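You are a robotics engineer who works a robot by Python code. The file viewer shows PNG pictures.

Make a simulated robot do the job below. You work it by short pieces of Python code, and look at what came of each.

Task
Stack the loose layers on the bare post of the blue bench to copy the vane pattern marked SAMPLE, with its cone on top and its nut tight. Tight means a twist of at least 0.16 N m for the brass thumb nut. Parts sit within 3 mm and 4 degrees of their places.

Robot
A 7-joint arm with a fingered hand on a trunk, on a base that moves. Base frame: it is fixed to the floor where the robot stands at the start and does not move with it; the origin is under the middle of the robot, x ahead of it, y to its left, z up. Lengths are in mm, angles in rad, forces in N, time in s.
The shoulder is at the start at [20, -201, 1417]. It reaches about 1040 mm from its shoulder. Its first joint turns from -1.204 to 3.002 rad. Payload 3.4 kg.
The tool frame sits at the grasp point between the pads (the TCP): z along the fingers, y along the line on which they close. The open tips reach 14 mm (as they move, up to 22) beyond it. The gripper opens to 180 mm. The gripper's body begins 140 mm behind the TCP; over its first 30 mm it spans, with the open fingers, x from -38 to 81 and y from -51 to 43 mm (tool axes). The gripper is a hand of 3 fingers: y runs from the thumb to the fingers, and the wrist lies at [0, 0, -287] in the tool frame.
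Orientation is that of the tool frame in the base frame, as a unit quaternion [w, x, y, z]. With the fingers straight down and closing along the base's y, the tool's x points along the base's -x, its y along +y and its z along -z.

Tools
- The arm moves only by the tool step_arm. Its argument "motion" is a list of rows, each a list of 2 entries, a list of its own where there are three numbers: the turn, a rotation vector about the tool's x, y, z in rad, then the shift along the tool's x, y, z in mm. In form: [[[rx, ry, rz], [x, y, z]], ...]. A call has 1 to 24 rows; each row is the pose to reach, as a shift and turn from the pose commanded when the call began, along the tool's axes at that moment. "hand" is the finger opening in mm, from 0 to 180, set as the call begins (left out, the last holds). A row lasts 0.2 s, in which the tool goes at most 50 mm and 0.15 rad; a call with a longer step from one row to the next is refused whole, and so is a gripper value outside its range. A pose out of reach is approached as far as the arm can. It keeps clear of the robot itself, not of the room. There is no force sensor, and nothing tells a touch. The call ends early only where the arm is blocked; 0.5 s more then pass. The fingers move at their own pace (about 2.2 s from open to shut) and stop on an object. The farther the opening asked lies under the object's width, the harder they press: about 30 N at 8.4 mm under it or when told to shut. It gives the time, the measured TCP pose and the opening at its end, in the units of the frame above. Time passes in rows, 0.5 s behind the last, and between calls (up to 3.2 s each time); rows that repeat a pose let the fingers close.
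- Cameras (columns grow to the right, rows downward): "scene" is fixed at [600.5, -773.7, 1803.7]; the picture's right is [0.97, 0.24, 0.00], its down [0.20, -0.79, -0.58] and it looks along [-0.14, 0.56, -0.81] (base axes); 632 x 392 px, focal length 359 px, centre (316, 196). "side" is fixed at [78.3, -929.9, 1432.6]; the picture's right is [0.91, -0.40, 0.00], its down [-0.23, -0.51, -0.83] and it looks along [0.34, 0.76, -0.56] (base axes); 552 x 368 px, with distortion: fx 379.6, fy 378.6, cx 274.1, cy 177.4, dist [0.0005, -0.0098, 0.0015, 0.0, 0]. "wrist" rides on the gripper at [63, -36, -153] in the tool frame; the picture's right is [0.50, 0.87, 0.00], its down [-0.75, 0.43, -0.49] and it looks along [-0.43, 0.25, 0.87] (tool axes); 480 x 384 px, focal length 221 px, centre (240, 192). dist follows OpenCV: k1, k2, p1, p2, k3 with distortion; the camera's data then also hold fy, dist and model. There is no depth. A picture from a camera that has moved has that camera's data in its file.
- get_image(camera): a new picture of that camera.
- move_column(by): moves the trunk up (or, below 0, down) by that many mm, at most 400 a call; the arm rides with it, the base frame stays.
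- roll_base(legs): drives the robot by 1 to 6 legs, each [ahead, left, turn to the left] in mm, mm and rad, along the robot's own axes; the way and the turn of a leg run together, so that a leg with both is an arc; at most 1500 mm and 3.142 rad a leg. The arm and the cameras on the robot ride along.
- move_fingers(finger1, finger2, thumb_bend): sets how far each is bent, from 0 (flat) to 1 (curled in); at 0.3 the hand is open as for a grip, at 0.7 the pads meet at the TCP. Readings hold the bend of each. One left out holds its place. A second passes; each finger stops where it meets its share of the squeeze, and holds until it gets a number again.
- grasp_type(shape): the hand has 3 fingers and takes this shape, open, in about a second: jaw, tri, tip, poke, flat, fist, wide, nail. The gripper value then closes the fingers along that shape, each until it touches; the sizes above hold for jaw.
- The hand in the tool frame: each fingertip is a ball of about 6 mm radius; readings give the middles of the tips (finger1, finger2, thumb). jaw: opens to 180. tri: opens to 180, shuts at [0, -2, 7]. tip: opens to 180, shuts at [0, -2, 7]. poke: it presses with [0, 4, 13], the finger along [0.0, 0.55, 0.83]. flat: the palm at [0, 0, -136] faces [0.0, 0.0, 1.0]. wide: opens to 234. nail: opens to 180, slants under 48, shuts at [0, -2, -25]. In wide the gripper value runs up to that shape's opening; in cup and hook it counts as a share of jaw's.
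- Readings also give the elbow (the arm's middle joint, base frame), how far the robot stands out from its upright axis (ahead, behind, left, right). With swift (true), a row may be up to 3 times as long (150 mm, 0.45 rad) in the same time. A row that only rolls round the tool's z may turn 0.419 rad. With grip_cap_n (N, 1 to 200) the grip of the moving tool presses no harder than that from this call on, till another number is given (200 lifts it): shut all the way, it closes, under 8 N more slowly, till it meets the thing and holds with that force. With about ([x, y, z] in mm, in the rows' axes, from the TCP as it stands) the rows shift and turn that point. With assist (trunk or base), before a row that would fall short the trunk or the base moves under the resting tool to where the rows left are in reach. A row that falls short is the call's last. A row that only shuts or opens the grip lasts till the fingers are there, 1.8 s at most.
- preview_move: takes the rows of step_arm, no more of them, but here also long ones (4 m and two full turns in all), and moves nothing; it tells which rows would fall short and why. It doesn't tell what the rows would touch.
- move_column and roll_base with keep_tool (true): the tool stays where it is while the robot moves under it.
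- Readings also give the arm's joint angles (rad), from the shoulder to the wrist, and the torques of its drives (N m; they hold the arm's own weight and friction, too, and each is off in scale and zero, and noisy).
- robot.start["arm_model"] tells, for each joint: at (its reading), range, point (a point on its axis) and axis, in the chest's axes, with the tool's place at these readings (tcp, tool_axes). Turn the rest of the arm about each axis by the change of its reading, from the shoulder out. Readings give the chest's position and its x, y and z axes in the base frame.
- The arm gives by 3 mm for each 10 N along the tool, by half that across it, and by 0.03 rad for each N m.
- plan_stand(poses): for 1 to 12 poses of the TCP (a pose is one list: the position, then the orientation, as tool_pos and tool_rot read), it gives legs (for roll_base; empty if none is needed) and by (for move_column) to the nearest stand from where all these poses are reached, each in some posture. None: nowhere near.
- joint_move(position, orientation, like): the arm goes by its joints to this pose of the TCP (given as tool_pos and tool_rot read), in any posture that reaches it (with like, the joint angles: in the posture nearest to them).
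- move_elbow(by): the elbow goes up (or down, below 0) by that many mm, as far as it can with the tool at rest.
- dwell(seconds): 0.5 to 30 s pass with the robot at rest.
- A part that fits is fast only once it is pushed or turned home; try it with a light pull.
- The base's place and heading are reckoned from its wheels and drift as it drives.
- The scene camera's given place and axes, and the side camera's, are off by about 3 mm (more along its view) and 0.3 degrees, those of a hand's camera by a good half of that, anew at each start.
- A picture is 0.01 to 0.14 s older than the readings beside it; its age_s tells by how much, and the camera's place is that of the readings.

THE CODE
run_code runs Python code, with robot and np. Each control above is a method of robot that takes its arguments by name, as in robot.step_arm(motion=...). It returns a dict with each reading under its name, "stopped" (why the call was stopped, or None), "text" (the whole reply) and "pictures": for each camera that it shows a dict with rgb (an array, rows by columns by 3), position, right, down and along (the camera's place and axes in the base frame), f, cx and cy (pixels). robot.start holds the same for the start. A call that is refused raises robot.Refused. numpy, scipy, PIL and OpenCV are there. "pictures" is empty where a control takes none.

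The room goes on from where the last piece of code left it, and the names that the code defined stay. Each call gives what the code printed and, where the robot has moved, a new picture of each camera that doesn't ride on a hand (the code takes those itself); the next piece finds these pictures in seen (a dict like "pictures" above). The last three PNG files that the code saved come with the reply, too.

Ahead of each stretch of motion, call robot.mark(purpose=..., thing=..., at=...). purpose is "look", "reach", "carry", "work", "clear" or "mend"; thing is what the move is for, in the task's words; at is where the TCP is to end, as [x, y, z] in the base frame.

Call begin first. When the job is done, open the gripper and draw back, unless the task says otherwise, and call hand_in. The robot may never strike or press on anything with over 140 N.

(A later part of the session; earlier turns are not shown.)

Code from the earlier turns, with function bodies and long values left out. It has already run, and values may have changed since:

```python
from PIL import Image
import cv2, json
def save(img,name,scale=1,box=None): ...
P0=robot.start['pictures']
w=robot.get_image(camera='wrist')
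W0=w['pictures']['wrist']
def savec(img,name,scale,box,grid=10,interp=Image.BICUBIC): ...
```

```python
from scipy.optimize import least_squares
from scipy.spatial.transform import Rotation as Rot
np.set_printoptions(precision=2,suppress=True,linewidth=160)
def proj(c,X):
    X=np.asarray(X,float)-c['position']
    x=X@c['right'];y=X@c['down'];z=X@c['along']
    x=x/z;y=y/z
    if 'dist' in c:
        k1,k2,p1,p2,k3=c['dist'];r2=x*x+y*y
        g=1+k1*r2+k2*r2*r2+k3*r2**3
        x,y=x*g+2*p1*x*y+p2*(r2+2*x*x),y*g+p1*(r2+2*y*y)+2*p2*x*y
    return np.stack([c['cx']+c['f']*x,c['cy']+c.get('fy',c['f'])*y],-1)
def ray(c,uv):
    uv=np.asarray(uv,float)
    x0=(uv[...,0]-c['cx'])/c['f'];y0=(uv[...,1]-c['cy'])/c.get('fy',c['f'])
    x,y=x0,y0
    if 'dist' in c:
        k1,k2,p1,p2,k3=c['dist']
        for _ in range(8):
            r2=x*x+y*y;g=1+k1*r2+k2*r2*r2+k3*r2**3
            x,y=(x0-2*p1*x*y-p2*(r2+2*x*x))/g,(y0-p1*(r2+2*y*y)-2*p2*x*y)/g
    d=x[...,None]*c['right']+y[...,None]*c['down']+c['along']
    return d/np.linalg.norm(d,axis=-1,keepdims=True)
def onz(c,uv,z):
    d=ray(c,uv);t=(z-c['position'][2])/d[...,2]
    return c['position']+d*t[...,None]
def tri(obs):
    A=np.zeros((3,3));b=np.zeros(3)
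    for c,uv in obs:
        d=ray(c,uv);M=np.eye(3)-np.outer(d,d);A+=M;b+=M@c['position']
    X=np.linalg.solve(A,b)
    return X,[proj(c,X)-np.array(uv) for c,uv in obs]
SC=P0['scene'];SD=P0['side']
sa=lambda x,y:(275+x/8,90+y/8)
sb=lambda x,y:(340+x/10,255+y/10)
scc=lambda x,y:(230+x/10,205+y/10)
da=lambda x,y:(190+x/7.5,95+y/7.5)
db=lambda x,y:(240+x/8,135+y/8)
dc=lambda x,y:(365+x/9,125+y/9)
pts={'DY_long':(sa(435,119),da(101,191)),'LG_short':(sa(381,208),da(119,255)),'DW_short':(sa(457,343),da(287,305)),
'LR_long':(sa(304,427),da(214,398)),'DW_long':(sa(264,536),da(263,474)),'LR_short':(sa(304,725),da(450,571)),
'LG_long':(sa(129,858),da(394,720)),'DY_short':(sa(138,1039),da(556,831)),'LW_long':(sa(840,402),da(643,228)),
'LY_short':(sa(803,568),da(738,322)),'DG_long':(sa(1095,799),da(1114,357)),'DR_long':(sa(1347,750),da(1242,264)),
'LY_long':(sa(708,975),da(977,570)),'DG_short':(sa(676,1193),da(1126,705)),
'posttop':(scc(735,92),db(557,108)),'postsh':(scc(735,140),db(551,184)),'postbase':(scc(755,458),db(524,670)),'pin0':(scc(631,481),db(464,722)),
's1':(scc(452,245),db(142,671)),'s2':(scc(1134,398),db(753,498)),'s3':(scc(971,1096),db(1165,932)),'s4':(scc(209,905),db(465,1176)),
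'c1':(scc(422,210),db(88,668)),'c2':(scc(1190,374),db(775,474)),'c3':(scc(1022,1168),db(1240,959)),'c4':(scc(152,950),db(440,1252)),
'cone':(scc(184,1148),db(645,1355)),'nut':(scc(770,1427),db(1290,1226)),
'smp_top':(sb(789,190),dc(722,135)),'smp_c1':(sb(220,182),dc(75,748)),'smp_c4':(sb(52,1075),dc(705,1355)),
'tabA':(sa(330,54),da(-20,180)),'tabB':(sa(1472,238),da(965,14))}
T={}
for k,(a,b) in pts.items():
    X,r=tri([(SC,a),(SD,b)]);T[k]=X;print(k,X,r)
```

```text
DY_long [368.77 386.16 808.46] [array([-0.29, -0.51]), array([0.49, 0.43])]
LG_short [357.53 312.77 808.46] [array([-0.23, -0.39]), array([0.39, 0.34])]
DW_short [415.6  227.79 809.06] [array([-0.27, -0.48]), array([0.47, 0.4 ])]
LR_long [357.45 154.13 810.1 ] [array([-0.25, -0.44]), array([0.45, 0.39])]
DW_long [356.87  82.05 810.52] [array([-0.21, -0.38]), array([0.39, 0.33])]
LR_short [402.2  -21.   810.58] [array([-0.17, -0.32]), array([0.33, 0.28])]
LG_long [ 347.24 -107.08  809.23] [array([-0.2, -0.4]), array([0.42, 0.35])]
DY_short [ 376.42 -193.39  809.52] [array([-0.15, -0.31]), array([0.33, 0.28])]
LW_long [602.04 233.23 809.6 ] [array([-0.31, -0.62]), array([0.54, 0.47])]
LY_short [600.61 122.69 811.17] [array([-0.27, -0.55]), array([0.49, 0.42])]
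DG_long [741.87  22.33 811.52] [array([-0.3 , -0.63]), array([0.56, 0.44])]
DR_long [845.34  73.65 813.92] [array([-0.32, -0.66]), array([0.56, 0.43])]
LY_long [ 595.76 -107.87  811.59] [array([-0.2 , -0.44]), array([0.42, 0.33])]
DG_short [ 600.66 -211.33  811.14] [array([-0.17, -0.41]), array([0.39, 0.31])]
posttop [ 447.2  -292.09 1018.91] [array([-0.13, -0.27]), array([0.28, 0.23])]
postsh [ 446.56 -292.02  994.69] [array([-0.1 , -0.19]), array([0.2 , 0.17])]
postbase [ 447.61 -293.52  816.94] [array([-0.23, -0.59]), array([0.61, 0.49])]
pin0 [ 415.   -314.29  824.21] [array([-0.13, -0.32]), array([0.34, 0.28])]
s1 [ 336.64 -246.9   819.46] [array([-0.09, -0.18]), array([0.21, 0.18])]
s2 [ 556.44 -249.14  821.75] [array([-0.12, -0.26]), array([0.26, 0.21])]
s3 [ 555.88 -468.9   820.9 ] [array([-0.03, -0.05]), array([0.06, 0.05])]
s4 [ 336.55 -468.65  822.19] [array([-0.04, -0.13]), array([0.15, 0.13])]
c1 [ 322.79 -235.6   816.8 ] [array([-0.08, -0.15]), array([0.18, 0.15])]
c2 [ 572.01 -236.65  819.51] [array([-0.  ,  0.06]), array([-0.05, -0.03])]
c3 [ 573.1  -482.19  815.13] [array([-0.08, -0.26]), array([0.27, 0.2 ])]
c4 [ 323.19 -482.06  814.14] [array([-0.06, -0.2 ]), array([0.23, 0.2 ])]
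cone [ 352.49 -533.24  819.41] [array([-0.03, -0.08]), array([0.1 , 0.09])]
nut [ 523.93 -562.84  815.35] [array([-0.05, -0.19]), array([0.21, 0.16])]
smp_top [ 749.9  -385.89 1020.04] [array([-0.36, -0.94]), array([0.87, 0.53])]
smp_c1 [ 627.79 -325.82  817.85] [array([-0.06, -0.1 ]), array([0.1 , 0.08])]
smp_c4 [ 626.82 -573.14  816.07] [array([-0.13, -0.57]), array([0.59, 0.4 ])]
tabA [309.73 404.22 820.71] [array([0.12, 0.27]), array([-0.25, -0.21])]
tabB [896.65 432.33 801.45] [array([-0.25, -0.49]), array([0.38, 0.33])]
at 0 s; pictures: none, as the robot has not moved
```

```python
from PIL import ImageDraw
def rect(c,z,xr,yr,res,interp=cv2.INTER_CUBIC):
    xs=np.arange(xr[0],xr[1],1/res)+0.5/res;ys=np.arange(yr[1],yr[0],-1/res)-0.5/res
    X,Y=np.meshgrid(xs,ys)
    uv=proj(c,np.stack([X,Y,np.full_like(X,z)],-1)).astype(np.float32)-0.5
    return cv2.remap(c['rgb'],uv[...,0],uv[...,1],interp)
def saverect(c,z,xr,yr,res,name,step=50,marks=(),gamma=1):
    a=rect(c,z,xr,yr,res)
    if gamma!=1: a=(255*(a/255.)**gamma).astype(np.uint8)
    im=Image.fromarray(a);d=ImageDraw.Draw(im)
    for x in np.arange(np.ceil(xr[0]/step)*step,xr[1],step):
        X=(x-xr[0])*res;d.line([(X,0),(X,10)],fill=(255,255,0));d.text((X+2,10),'%d'%x,fill=(255,255,0))
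    for y in np.arange(np.ceil(yr[0]/step)*step,yr[1],step):
        Y=(yr[1]-y)*res;d.line([(0,Y),(10,Y)],fill=(255,255,0));d.text((12,Y-4),'%d'%y,fill=(255,255,0))
    for m in marks:
        m=np.atleast_2d(m);q=[((p[0]-xr[0])*res,(yr[1]-p[1])*res) for p in m]
        if len(q)==1: d.ellipse([q[0][0]-2,q[0][1]-2,q[0][0]+2,q[0][1]+2],outline=(0,255,255))
        else: d.line(q,fill=(0,255,255))
    if name: im.save(name)
    return im
saverect(SC,810,(300,900),(-260,440),2.2,'a.png')
saverect(SD,810,(300,900),(-260,440),2.2,'b.png')
savec(W0['rgb'],'c.png',6,(140,70,400,335))
```

```text
at 0 s; pictures: a.png, b.png, c.png
```

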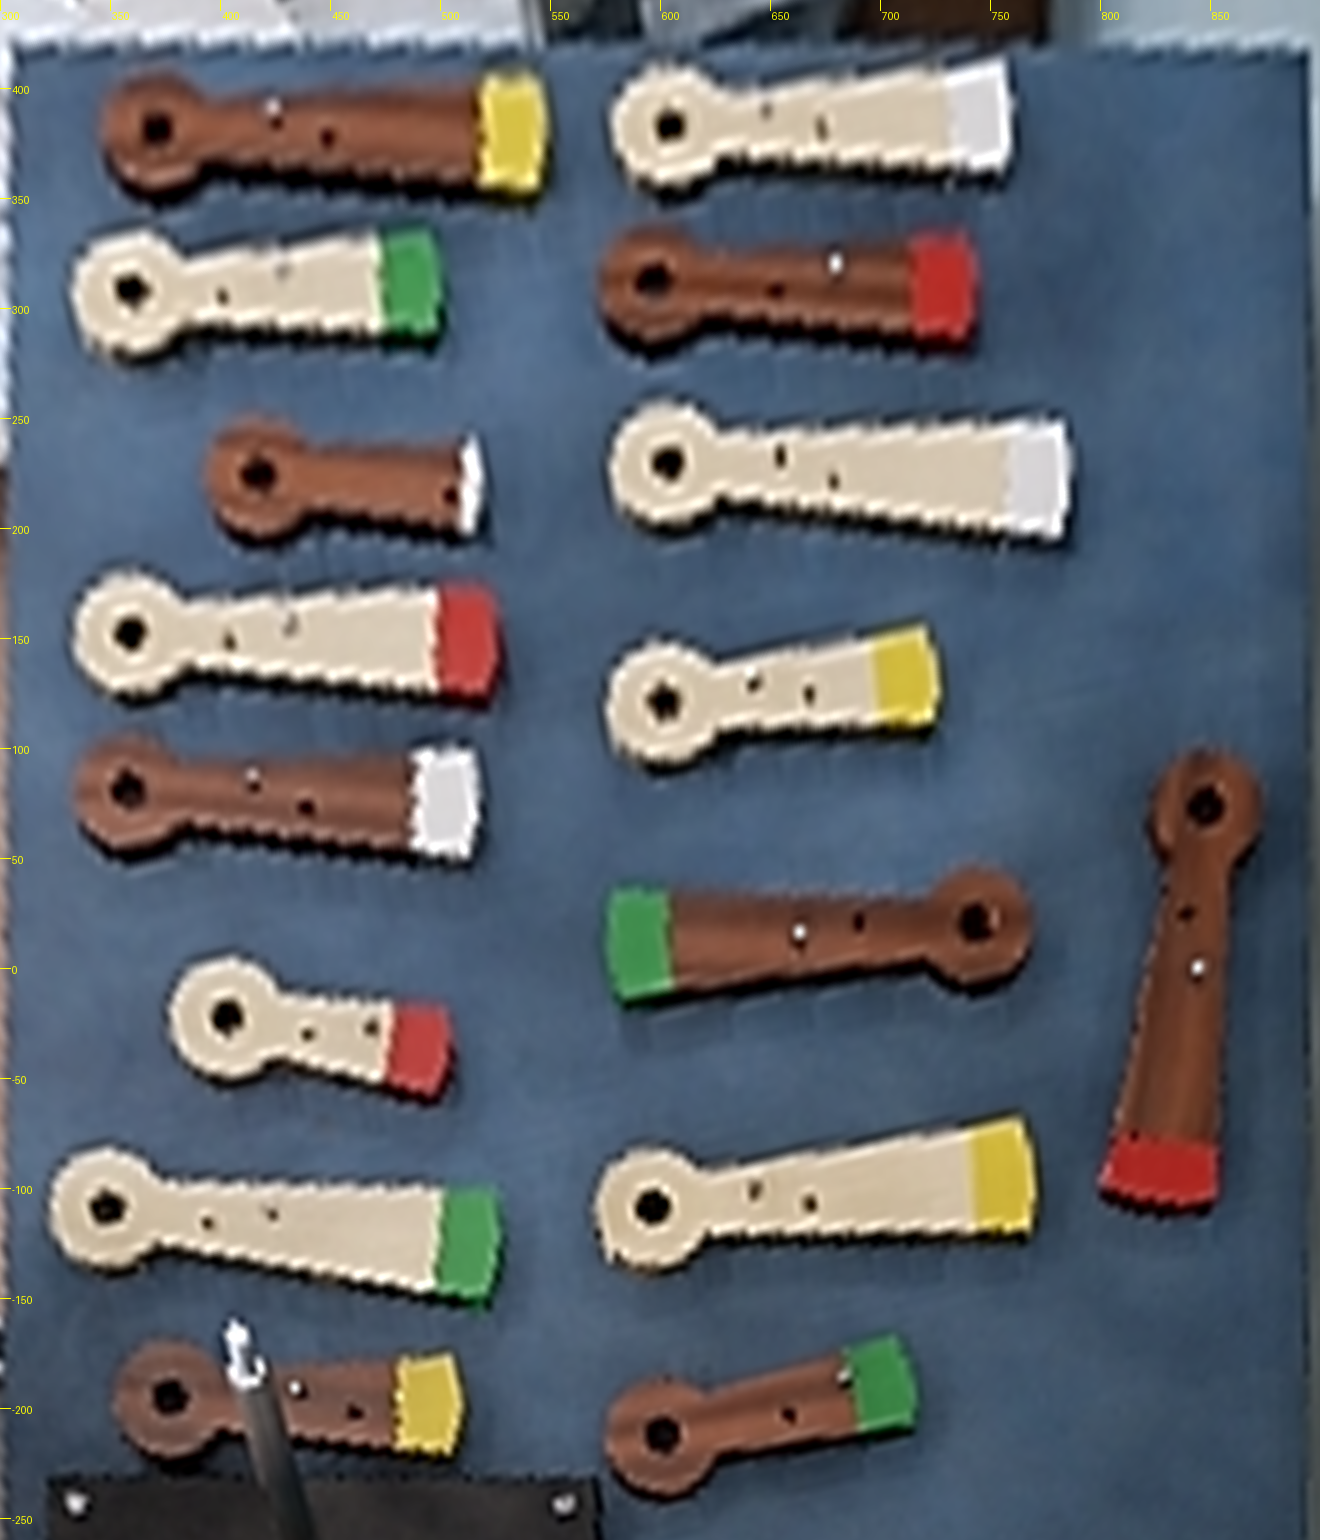

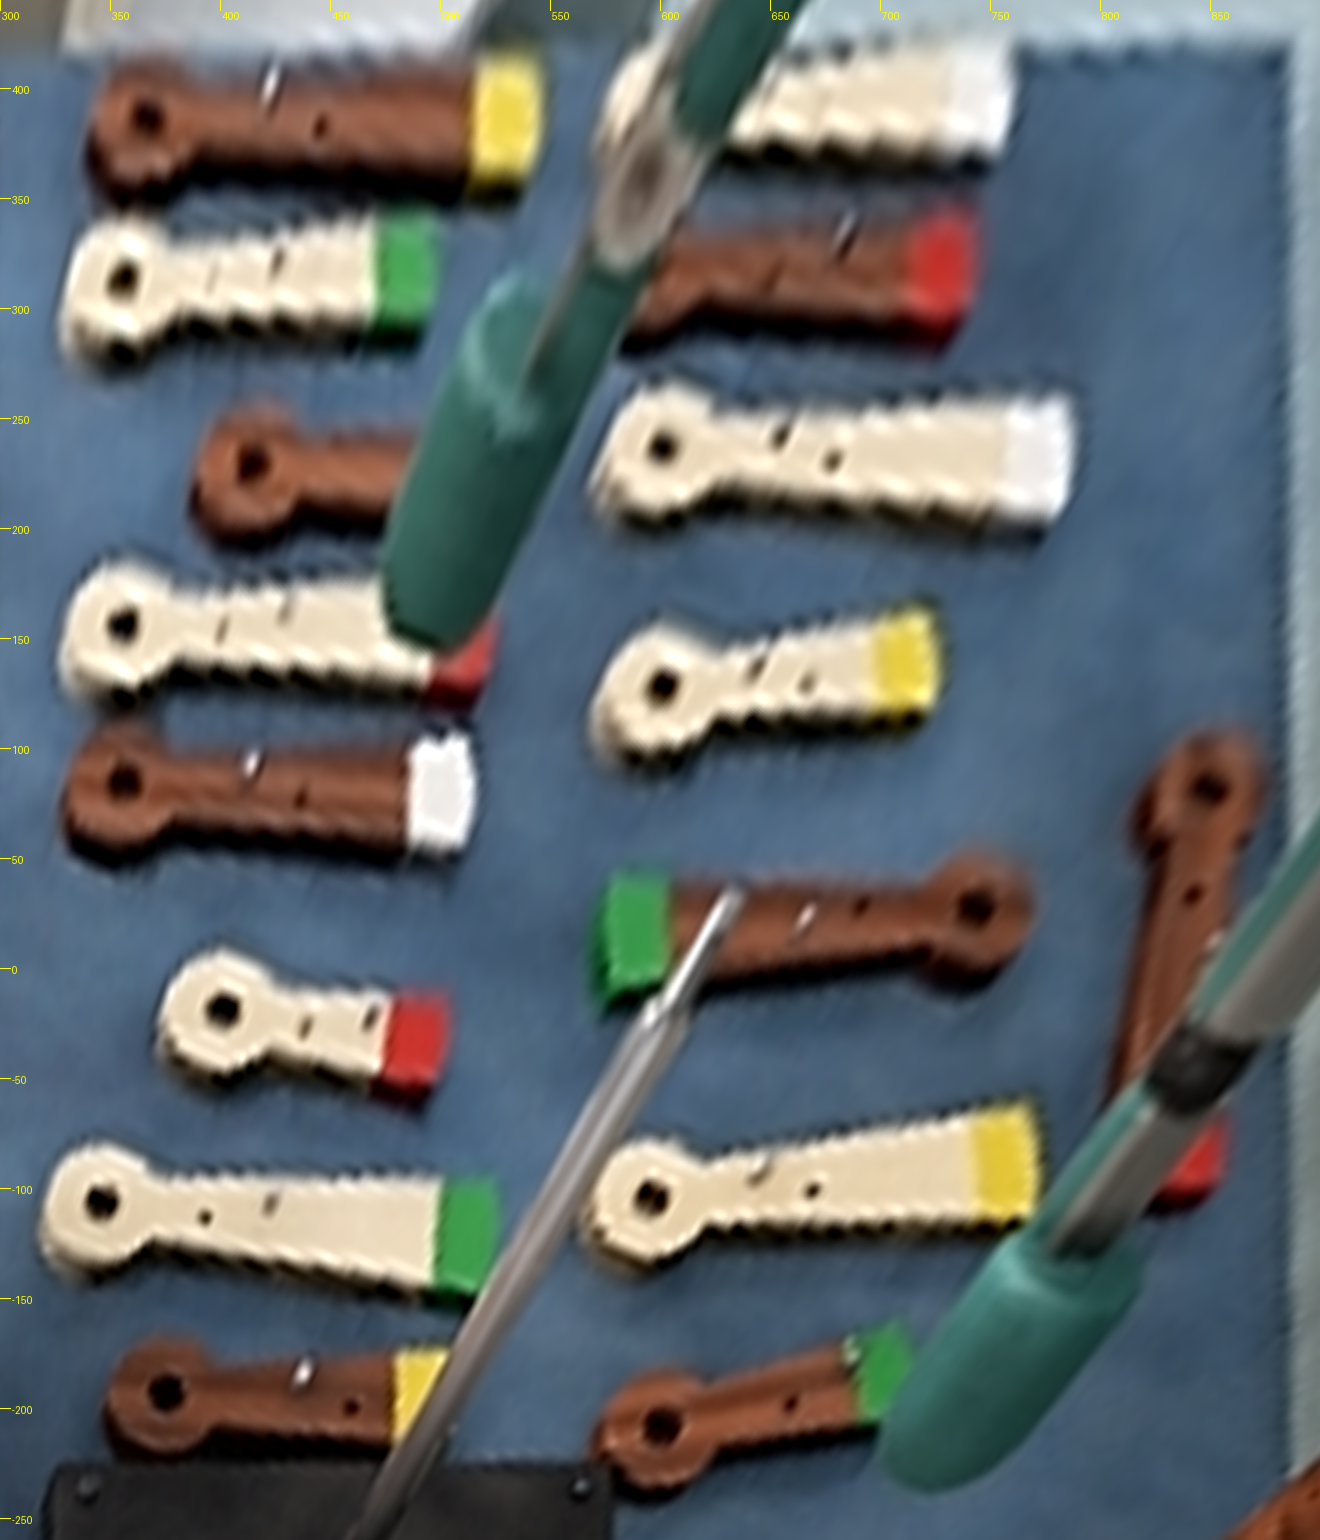

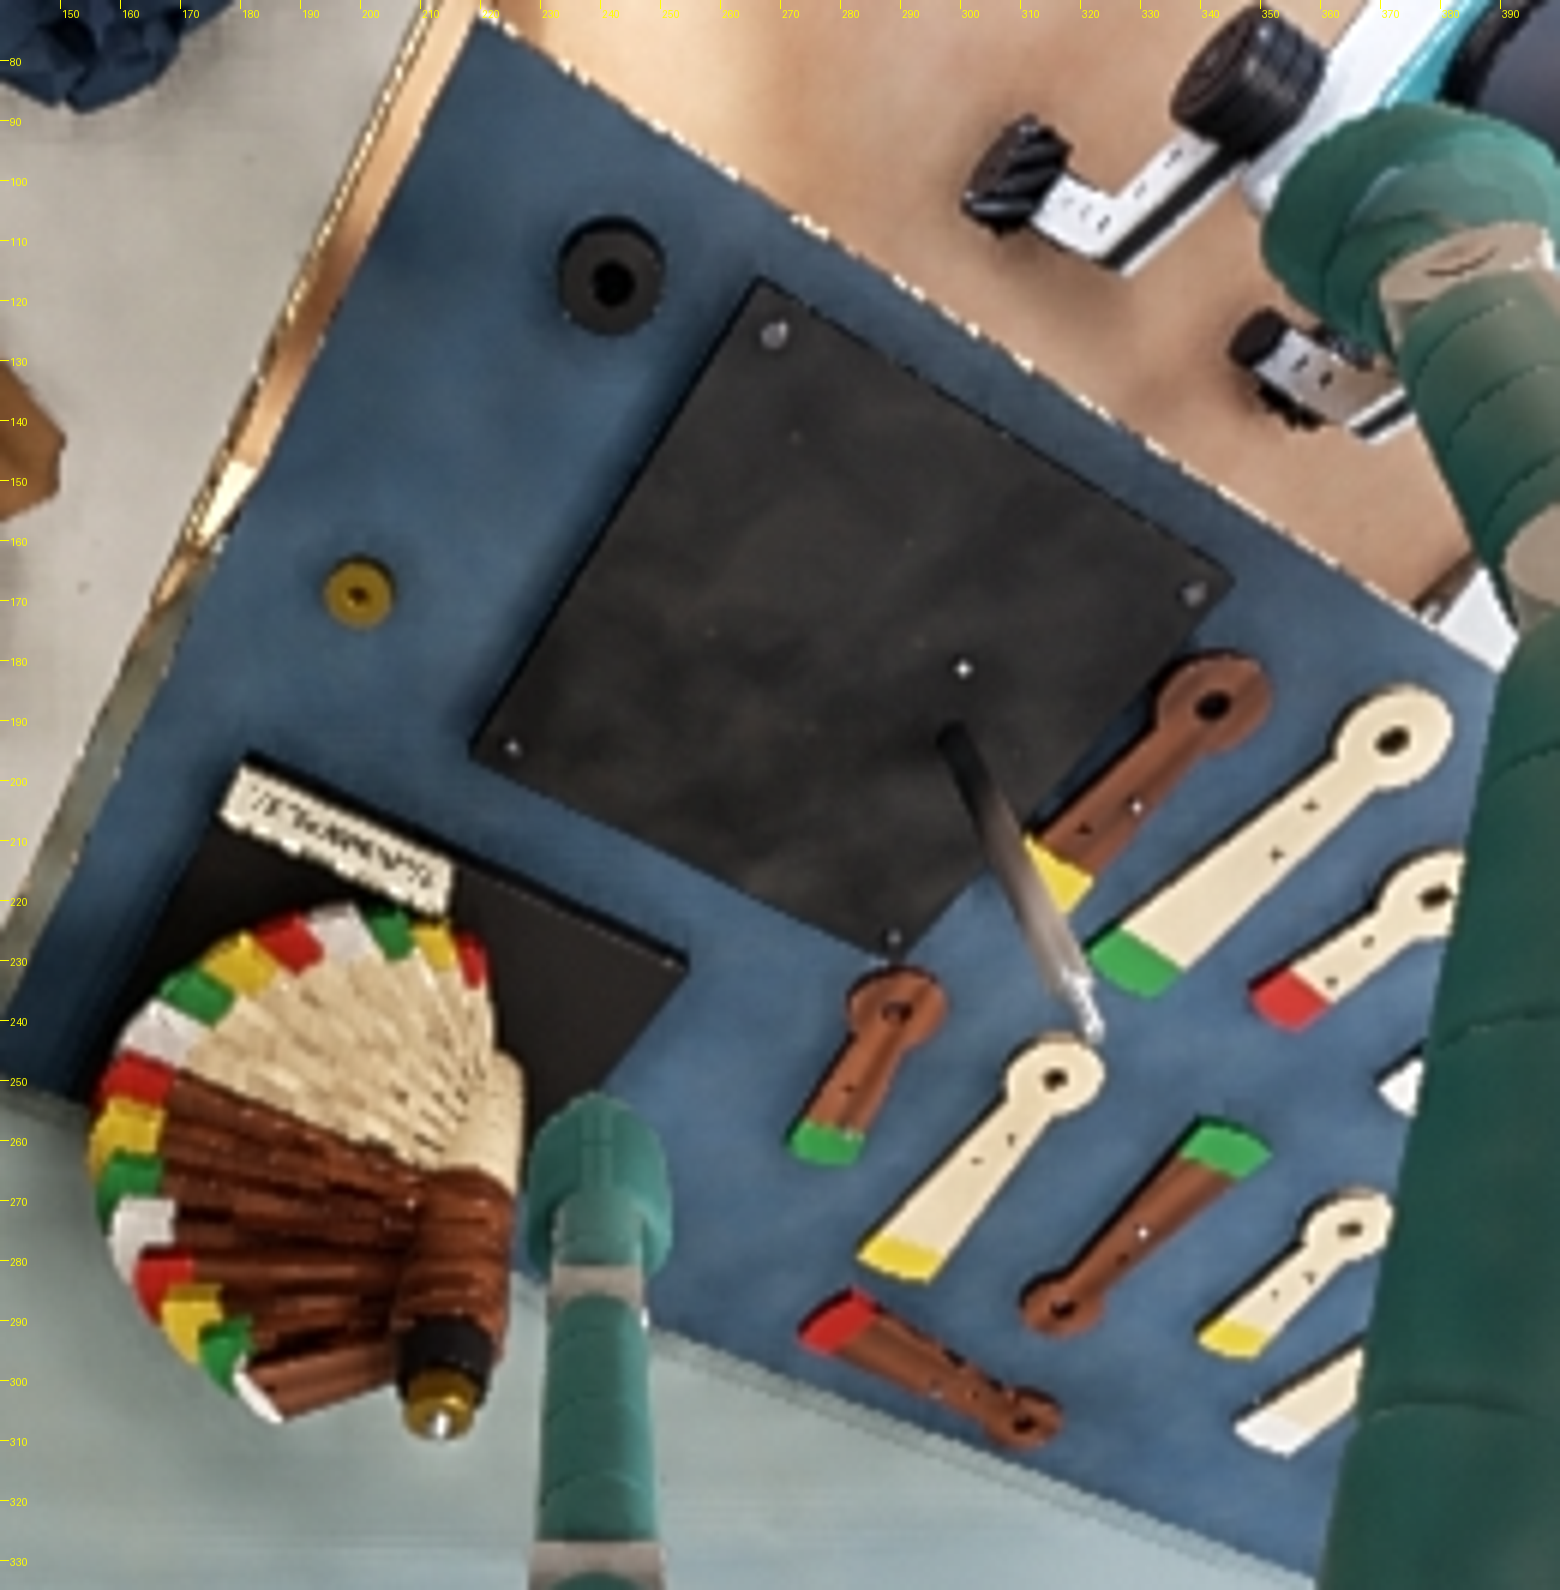

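```python
def q2R(q): return Rot.from_quat([q[1],q[2],q[3],q[0]]).as_matrix()
def R2q(R):
    q=Rot.from_matrix(R).as_quat();return [q[3],q[0],q[1],q[2]]
S0=robot.start
R0=q2R(S0['tool_rot']);p0=np.array(S0['tool_pos'])
tips=[p0+R0@np.array(t) for t in S0['fingertips']]
def crop(c,box,scale,marks=(),gamma=1,grid=10):
    a=c['rgb']
    if gamma!=1: a=(255*(a/255.)**gamma).astype(np.uint8)
    im=Image.fromarray(a).crop(box);im=im.resize((int(im.width*scale),int(im.height*scale)),Image.BICUBIC)
    d=ImageDraw.Draw(im)
    if grid:
        for x in range((box[0]//grid+1)*grid,box[2],grid):
            X=(x-box[0])*scale; d.line([(X,0),(X,8)],fill=(255,255,0)); d.text((X+2,8),str(x),fill=(255,255,0))
        for y in range((box[1]//grid+1)*grid,box[3],grid):
            Y=(y-box[1])*scale; d.line([(0,Y),(8,Y)],fill=(255,255,0)); d.text((10,Y-4),str(y),fill=(255,255,0))
    for m in marks:
        uv=(proj(c,np.atleast_2d(m))-box[:2])*scale
        if len(uv)==1: d.ellipse([uv[0,0]-2,uv[0,1]-2,uv[0,0]+2,uv[0,1]+2],outline=(255,0,255))
        else: d.line([tuple(u) for u in uv],fill=(255,0,255))
    return im
def circ(c,r,n=40,R=np.eye(3)):
    a=np.linspace(0,2*np.pi,n);return np.array(c)+(np.stack([np.cos(a),np.sin(a),0*a],-1)*r)@R.T
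mk=tips+[circ(t,6) for t in tips]+[p0]
crop(SD,(225,0,410,200),7,mk).save('a.png')
crop(SC,(80,80,280,340),5.5,mk).save('b.png')
crop(W0,(0,0,480,384),3,mk,grid=20).save('c.png')
```

```text
at 0 s; pictures: a.png, b.png, c.png
```

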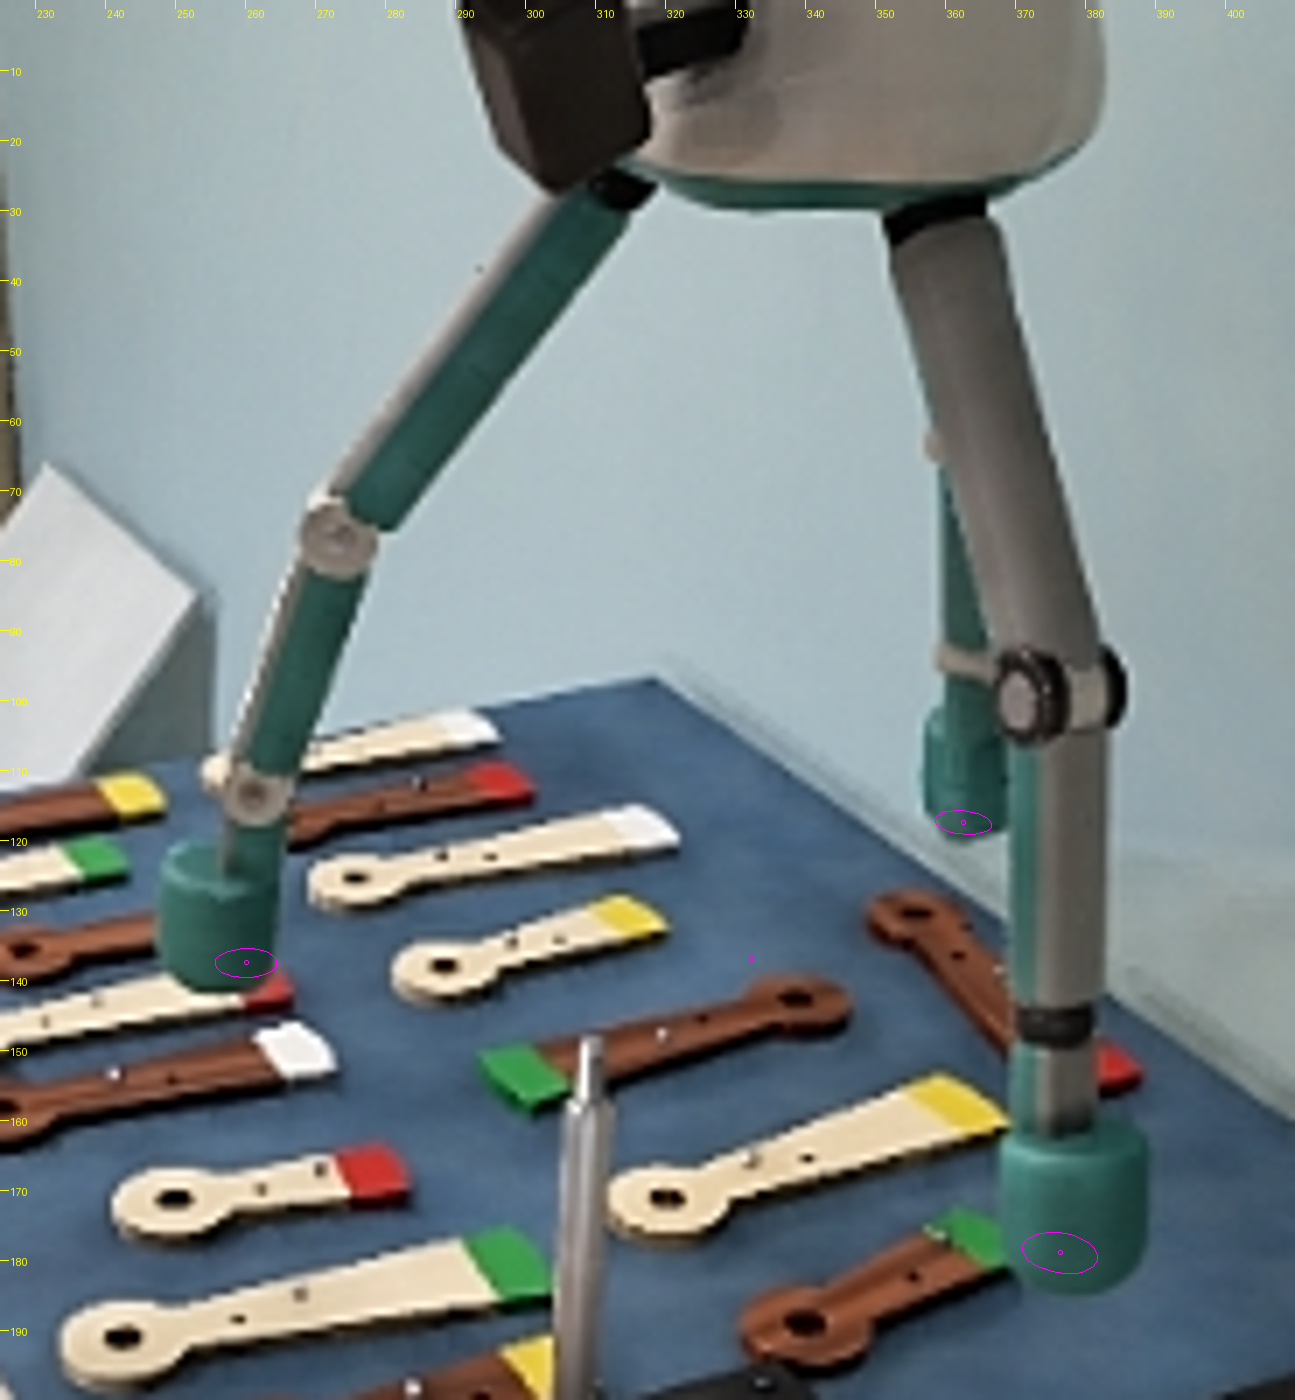

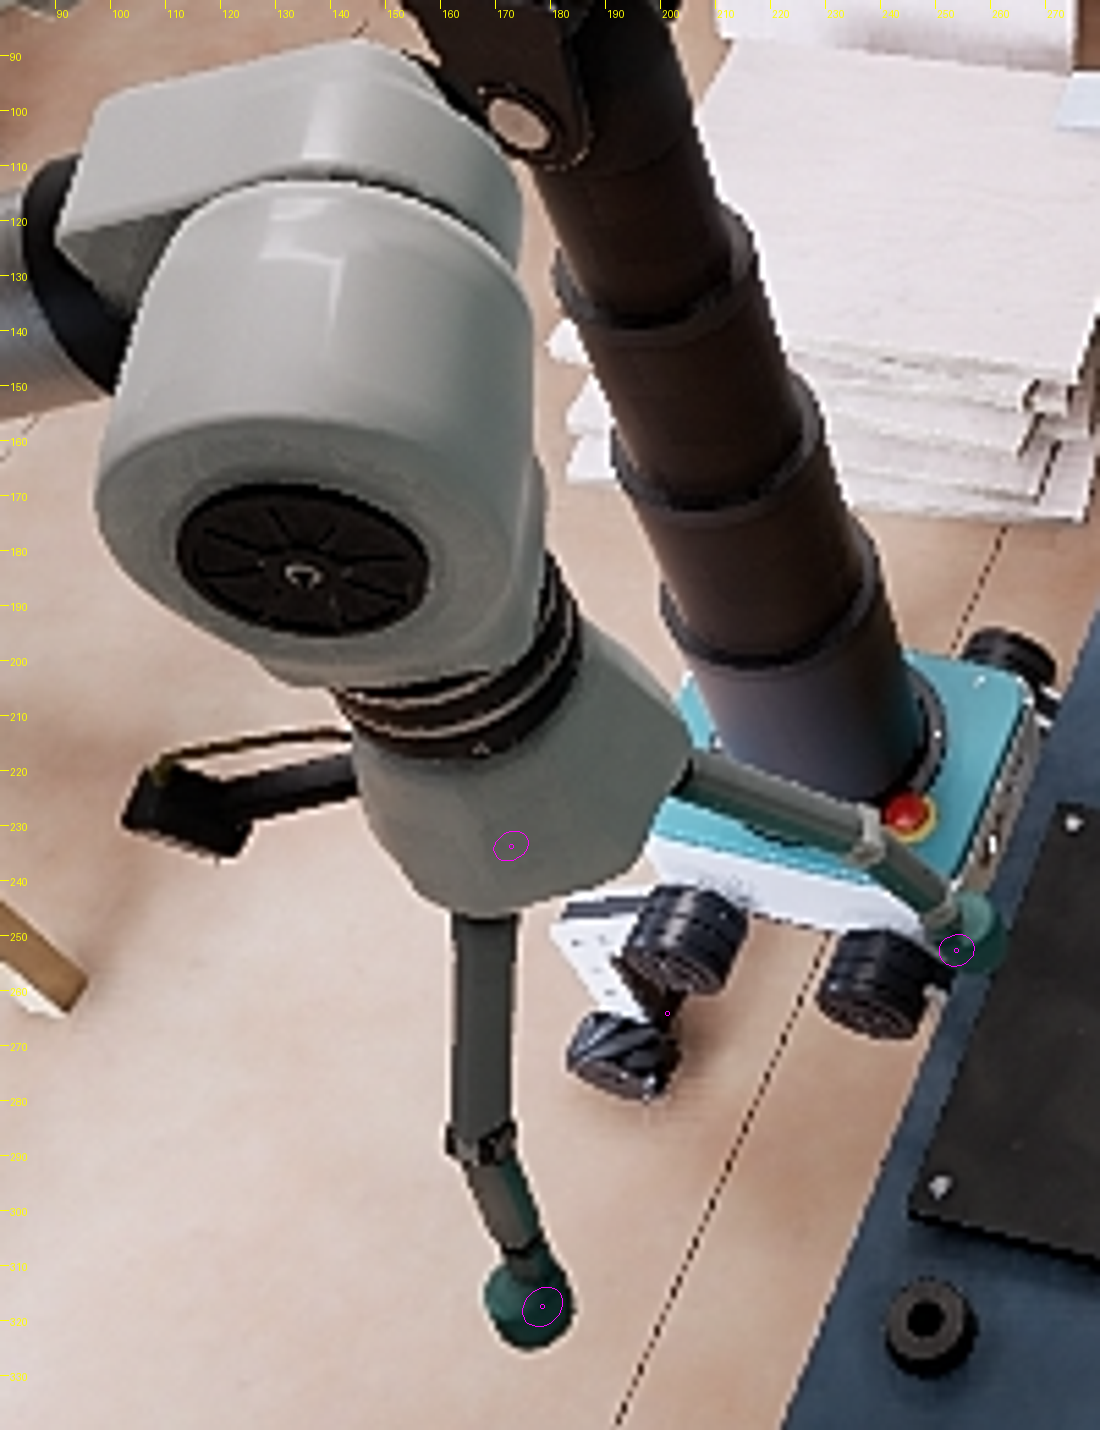

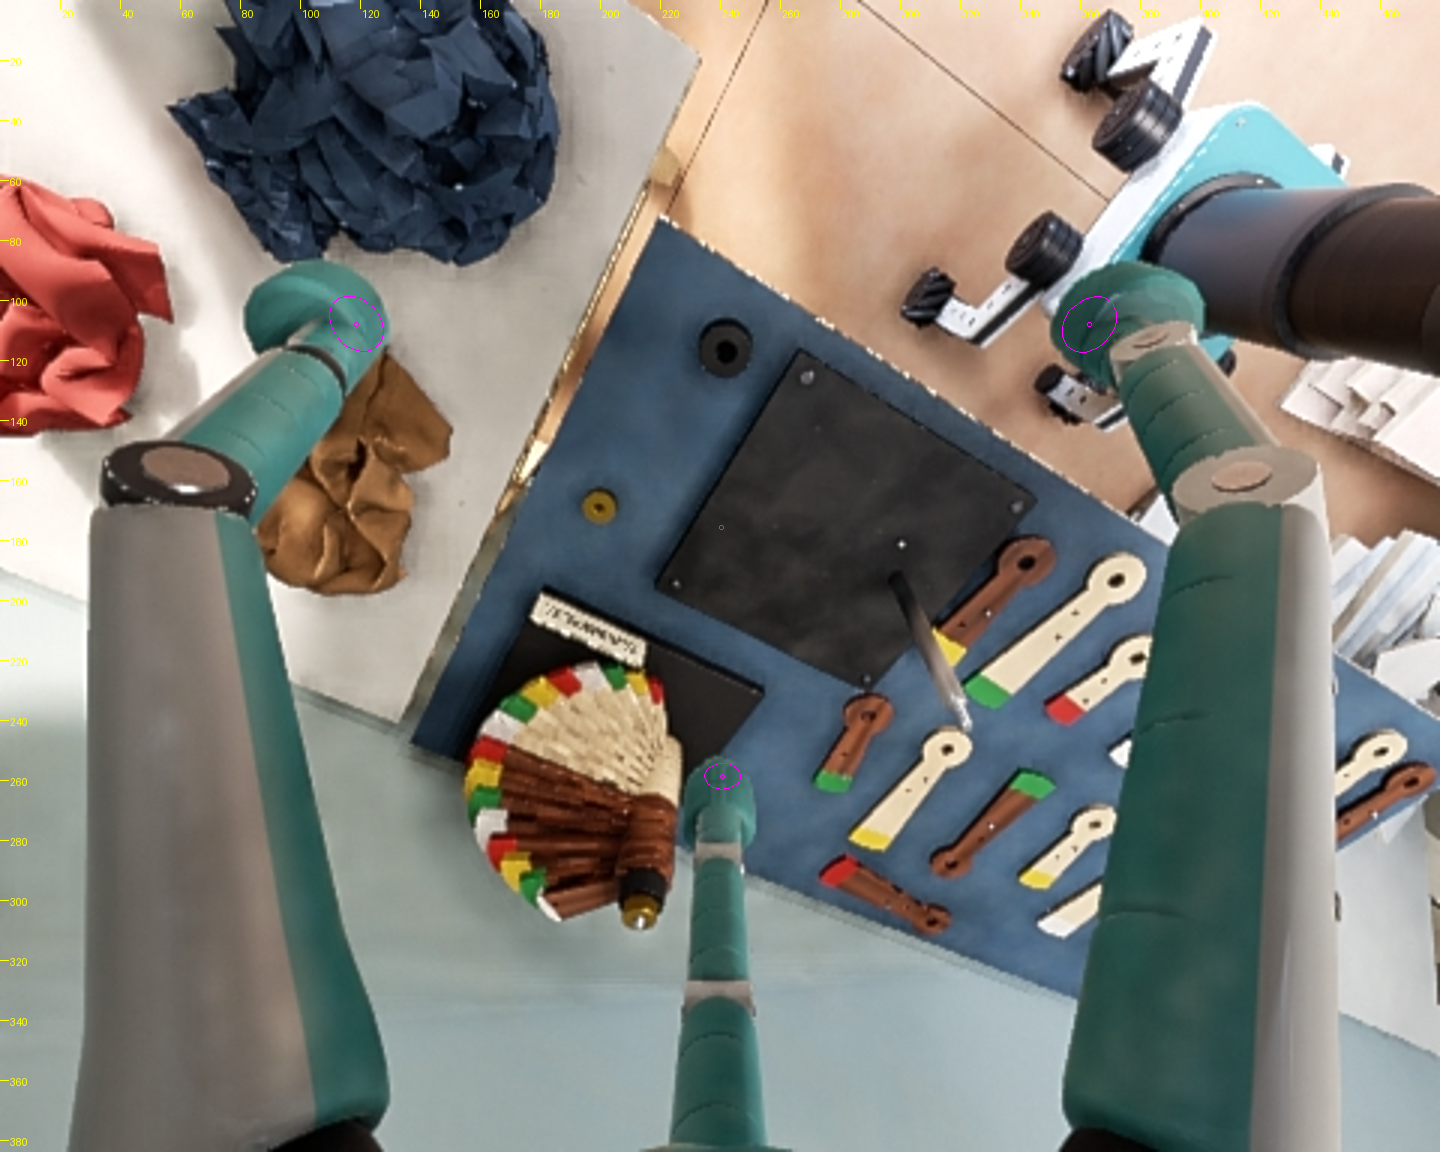

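```python
saverect(SC,0,(-600,700),(-500,1100),0.7,'a.png',step=100)
saverect(SD,0,(-600,700),(-500,1100),0.7,'b.png',step=100)
rp=lambda x,y:np.array([300+x/2.2,440-y/2.2])
raw={1:((228,1016),(452,1053),36.8,65.7),2:((664,701),(939,676),66.5,41.6),3:((131,289),(442,288),42,69.6),4:((671,125),(1013,114),68.6,44.6),
5:((130,632),(501,645),45.6,73),6:((653,1207),(1036,1175),71.4,47.4),7:((107,1208),(500,1245),46.4,75),8:((668,462),(1072,480),76,51.4),
9:((1206,804),(1157,1208),50.4,74),10:((157,128),(546,133),77.8,53.7),11:((975,920),(606,943),52.7,80),12:((128,790),(479,803),81,57),
13:((653,279),(977,288),56,83.5),14:((170,1396),(463,1405),84.4,57),15:((663,1434),(914,1380),58,86.7),16:((258,473),(484,485),88,0)}
LAY={}
for k,(h,t,rh,rpn) in raw.items():
    h=rp(*h);t=rp(*t);LAY[k]=dict(h=h,th=np.arctan2(*(t-h)[::-1]),L=np.linalg.norm(t-h),rh=rh,rp=rpn)
    print(k,h,np.degrees(LAY[k]['th']).round(1),LAY[k]['L'].round(1))
AM=S0['arm_model']
def fk(q):
    R=np.eye(3);t=np.zeros(3);pts=[]
    for i in range(7):
        a=np.array(AM['axis'][i]);a/=np.linalg.norm(a);p=np.array(AM['point'][i])
        pts.append(R@p+t)
        Ri=Rot.from_rotvec(a*(q[i]-AM['at'][i])).as_matrix()
        t=R@(p-Ri@p)+t;R=R@Ri
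    return R@np.array(AM['tcp'])+t,R@np.array(AM['tool_axes']).T,pts
def Rpsi(psi):
    c,s=np.cos(psi),np.sin(psi)
    return np.array([[c,s,0],[s,-c,0],[0,0,-1.]])
def Rz(a): return Rot.from_rotvec([0,0,a]).as_matrix()
rng_=np.array(AM['range'])
def ik(p,R,q0,ez=0):
    def f(q):
        pp,RR,pts=fk(q)
        return np.r_[pp-p,300*Rot.from_matrix(RR@R.T).as_rotvec(),0.02*(pts[3][2]-ez),0.5*(q-q0)]
    r=least_squares(f,np.clip(q0,rng_[:,0]+.01,rng_[:,1]-.01),bounds=(rng_[:,0],rng_[:,1]))
    return r.x,np.linalg.norm(r.fun[:6]),fk(r.x)[2][3]
def test(bx,by,bh,dz):
    C=np.array([bx,by,0])+Rz(bh)@np.array([1.2,-10.2,1415.7+dz])
    for k in [1,3,4,9,11,14,'p1','p1h','p8','p16','cone','nut']:
        if isinstance(k,int):
            l=LAY[k];p=np.r_[l['h']+80*np.array([np.cos(l['th']),np.sin(l['th'])]),821];psi=l['th']+np.pi
        elif k[0]=='p':
            n=int(k[1:].strip('h'));th=np.radians(-141+7.7*(n-1));p=np.r_[447+80*np.cos(th),-292+80*np.sin(th),1055 if 'h' in k else 826+10*n];psi=th+np.pi
        else: p=T[k];psi=2.5
        q,e,el=ik(Rz(-bh)@(p-C),Rz(-bh)@Rpsi(psi),np.array([1.5,1,-1.4,1.6,1.6,-1.5,0]))
        print(k,q,round(e,1),Rz(bh)@el+C)
test(75,115,0.52,-120)
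```

```text
1 [403.64 -21.82] -9.4 103.2
2 [601.82 121.36] 5.2 125.5
3 [359.55 308.64] 0.2 141.4
4 [605.   383.18] 1.8 155.5
5 [359.09 152.73] -2.0 168.7
6 [ 596.82 -108.64] 4.8 174.7
7 [ 348.64 -109.09] -5.4 179.4
8 [603.64 230.  ] -2.6 183.8
9 [848.18  74.55] -96.9 185.0
10 [371.36 381.82] -0.7 176.8
11 [743.18  21.82] -176.4 168.1
12 [358.18  80.91] -2.1 159.7
13 [596.82 313.18] -1.6 147.3
14 [ 377.27 -194.55] -1.8 133.2
15 [ 601.36 -211.82] 12.1 116.7
16 [417.27 225.  ] -3.0 102.9
1 [ 1.45  1.5  -2.23  2.51  0.9  -1.14  0.27] 0.0 [ 425.61 -357.65 1274.02]
3 [ 1.6   0.41 -2.17  2.12  1.26 -1.05  0.73] 0.0 [ 572.52   18.74 1292.03]
4 [ 1.59  0.2  -2.18  1.22  1.84 -1.01 -0.16] 0.0 [ 550.55   94.21 1288.94]
9 [ 1.6   0.89 -2.19  1.28  1.79 -1.01  0.96] 0.0 [ 561.18 -165.76 1289.73]
11 [ 1.61  1.18 -2.17  2.    1.34 -1.06  2.9 ] 0.0 [ 512.57 -266.69 1288.82]
14 [ 1.44  2.01 -2.25  2.48  0.93 -1.06 -0.4 ] 0.0 [ 249.12 -432.54 1298.5 ]
p1 [ 1.52  2.49 -2.2   2.39  1.09 -1.11  1.41] 0.0 [  68.1  -416.01 1295.38]
p1h [ 1.93  2.57 -1.46  2.51  1.66 -2.01  1.36] 6.7 [  61.07 -399.1  1196.13]
p8 [ 1.54  2.41 -1.9   2.29  1.35 -1.3   0.38] 0.0 [ 101.44 -425.73 1296.39]
p16 [ 1.57  2.24 -1.65  2.29  1.52 -1.51 -0.55] 0.0 [ 168.01 -435.89 1296.47]
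cone [ 1.52  2.51 -2.12  1.89  1.42 -1.02 -1.  ] 0.0 [  60.33 -413.27 1296.52]
nut [ 1.49  2.04 -2.1   1.47  1.69 -0.98 -1.03] 0.0 [ 237.75 -434.05 1295.81]
at 0 s; pictures: a.png, b.png
```

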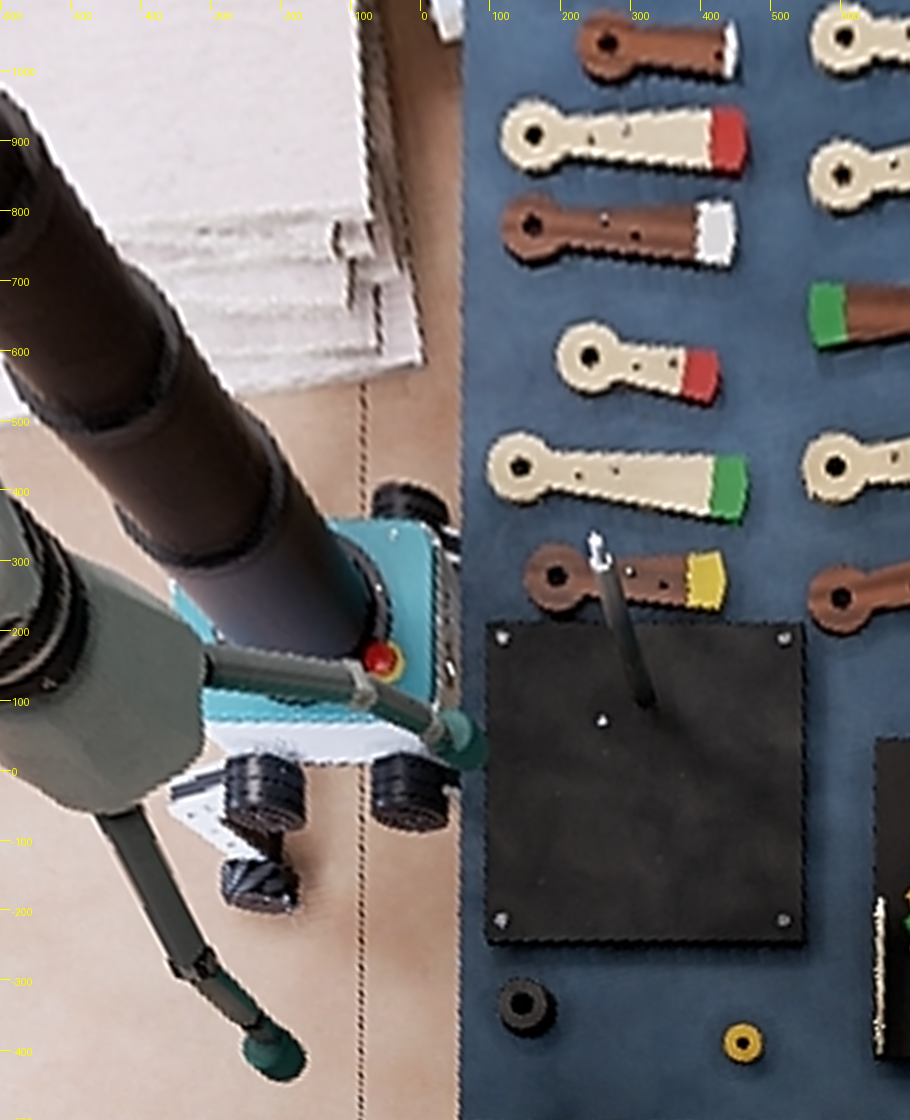

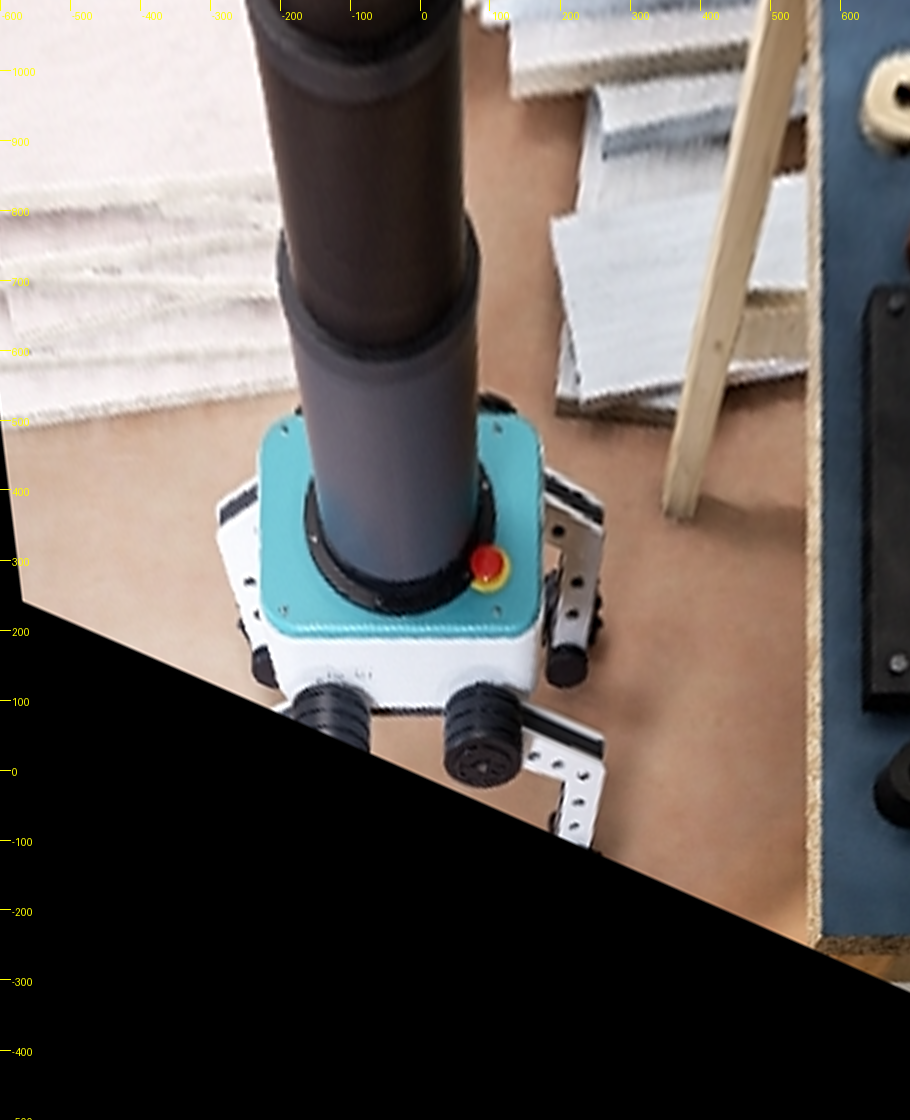

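```python
for s in [(60,150,0.2,-60),(50,160,0.25,0),(80,160,0.0,-60),(40,130,0.3,-80)]:
    print(s);test(*s)
```

```text
(60, 150, 0.2, -60)
1 [ 1.64  0.98 -2.5   2.22  0.98 -0.88  0.23] 0.0 [ 406.83 -302.16 1348.91]
3 [ 1.61  0.05 -2.33  1.9   1.32 -0.84  0.56] 0.0 [ 497.     37.29 1350.4 ]
4 [ 1.33 -0.34 -2.23  0.45  2.01 -1.11 -0.64] 0.3 [ 421.69  172.18 1252.45]
9 [ 1.24  0.22 -1.65  0.36  1.6  -1.2   0.46] 5.3 [ 484.18  -24.5  1231.72]
11 [ 1.61  0.65 -2.33  1.65  1.54 -0.83  2.71] 0.0 [ 476.99 -190.28 1349.52]
14 [ 1.6   1.46 -2.43  2.2   1.   -0.92 -0.41] 0.0 [ 257.65 -404.24 1337.11]
p1 [ 1.38  1.85 -2.19  2.16  1.11 -0.89  1.55] 0.0 [ 114.38 -430.28 1356.75]
p1h [ 1.58  2.1  -1.63  2.38  1.53 -1.53  1.37] 0.0 [  24.45 -418.38 1356.55]
p8 [ 1.43  1.83 -1.94  2.06  1.35 -1.11  0.43] 0.0 [ 126.67 -430.25 1357.95]
p16 [ 1.45  1.71 -1.7   2.06  1.47 -1.34 -0.57] 0.0 [ 174.84 -426.35 1358.49]
cone [ 1.39  1.88 -2.19  1.67  1.55 -0.79 -0.95] 0.0 [ 103.11 -429.96 1357.62]
nut [ 1.5   1.36 -2.39  1.05  2.11 -0.83 -1.25] 0.0 [ 293.26 -387.95 1329.44]
(50, 160, 0.25, 0)
1 [ 1.53  0.96 -2.57  2.08  0.87 -0.74  0.29] 0.0 [ 421.32 -269.22 1384.23]
3 [ 1.61 -0.04 -2.56  1.81  1.28 -0.6   0.67] 0.0 [ 483.48   96.74 1406.1 ]
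4 [ 1.15 -0.27 -1.87  0.36  1.59 -1.11 -0.67] 9.8 [ 403.75  178.34 1261.45]
9 [ 1.15  0.28 -1.63  0.35  1.58 -1.09  0.46] 21.6 [ 472.84  -18.22 1262.81]
11 [ 1.6   0.55 -2.57  1.53  1.68 -0.59  2.67] 0.0 [ 492.86 -127.28 1401.46]
14 [ 1.54  1.38 -2.57  2.05  0.92 -0.71 -0.31] 0.0 [ 299.02 -371.61 1390.09]
p1 [ 1.19  1.74 -2.22  2.01  1.05 -0.65  1.65] 0.0 [ 173.42 -413.27 1415.74]
p1h [ 1.55  2.14 -1.81  2.33  1.41 -1.37  1.34] 0.0 [  29.62 -406.52 1416.47]
p8 [ 1.33  1.78 -2.03  1.95  1.33 -0.91  0.44] 0.0 [ 162.45 -414.67 1418.22]
p16 [ 1.35  1.71 -1.79  1.98  1.43 -1.16 -0.58] 0.0 [ 190.95 -410.38 1418.2 ]
cone [ 1.06  1.69 -2.15  1.49  1.86 -0.5  -1.08] 0.0 [ 190.45 -410.46 1413.77]
nut [ 0.98  1.22 -1.99  0.68  2.33 -0.85 -1.47] 0.1 [ 328.72 -340.27 1319.69]
(80, 160, 0.0, -60)
1 [ 1.62  0.77 -2.46  2.17  1.04 -0.87  0.17] 0.0 [ 390.44 -296.36 1349.86]
3 [ 1.61 -0.14 -2.32  1.86  1.35 -0.84  0.5 ] 0.0 [ 478.34   34.   1350.48]
4 [ 1.19 -0.4  -1.74  0.57  1.38 -1.24 -0.57] 12.4 [ 414.77  136.49 1223.33]
9 [ 1.25  0.03 -1.7   0.35  1.58 -1.18  0.46] 19.2 [ 464.75  -23.82 1232.52]
11 [ 1.61  0.41 -2.33  1.57  1.62 -0.82  2.63] 0.0 [ 462.2  -175.43 1349.93]
14 [ 1.66  1.2  -2.49  2.15  1.06 -0.87 -0.41] 0.0 [ 259.72 -393.55 1348.34]
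p1 [ 1.02  1.62 -1.78  2.12  1.15 -0.92  1.52] 0.0 [ 106.41 -428.13 1348.17]
p1h [ 1.58  1.85 -1.63  2.33  1.54 -1.53  1.38] 0.0 [  25.04 -420.97 1357.44]
p8 [ 1.18  1.59 -1.65  2.01  1.37 -1.14  0.41] 0.0 [ 121.4  -427.59 1348.18]
p16 [ 1.5   1.47 -1.73  2.    1.47 -1.36 -0.58] 0.0 [ 171.46 -421.53 1349.84]
cone [ 1.05  1.65 -1.81  1.63  1.58 -0.81 -0.96] 0.0 [  98.28 -428.25 1352.  ]
nut [ 1.5   1.07 -2.45  0.92  2.24 -0.85 -1.33] 0.0 [ 300.68 -370.01 1321.52]
(40, 130, 0.3, -80)
1 [ 1.64  1.1  -2.44  2.26  1.02 -0.95  0.22] 0.0 [ 403.41 -318.01 1329.09]
3 [ 1.61  0.16 -2.26  1.9   1.35 -0.91  0.53] 0.0 [ 496.75   21.18 1331.17]
4 [ 1.32 -0.26 -2.04  0.4   1.86 -1.19 -0.64] 0.5 [ 414.62  167.29 1232.11]
9 [ 1.27  0.3  -1.67  0.36  1.65 -1.23  0.48] 1.9 [ 486.66  -31.23 1223.25]
11 [ 1.61  0.77 -2.26  1.68  1.53 -0.9   2.72] 0.0 [ 473.96 -208.47 1330.07]
14 [ 1.04  1.58 -1.82  2.25  1.02 -0.99 -0.4 ] 0.0 [ 252.72 -418.9  1318.38]
p1 [ 1.45  1.98 -2.2   2.22  1.12 -0.97  1.55] 0.0 [ 102.04 -443.02 1336.11]
p1h [ 1.59  2.19 -1.57  2.41  1.58 -1.59  1.41] 0.0 [  27.45 -432.43 1336.4 ]
p8 [ 1.49  1.95 -1.94  2.11  1.36 -1.17  0.45] 0.0 [ 119.55 -443.38 1337.34]
p16 [ 1.52  1.81 -1.72  2.09  1.49 -1.39 -0.54] 0.0 [ 174.38 -439.36 1337.95]
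cone [ 1.47  2.04 -2.18  1.75  1.49 -0.87 -0.91] 0.0 [  79.86 -441.42 1337.03]
nut [ 1.14  1.55 -1.88  1.18  1.9  -0.9  -1.12] 0.0 [ 261.91 -415.17 1315.12]
at 0 s; pictures: none, as the robot has not moved
```

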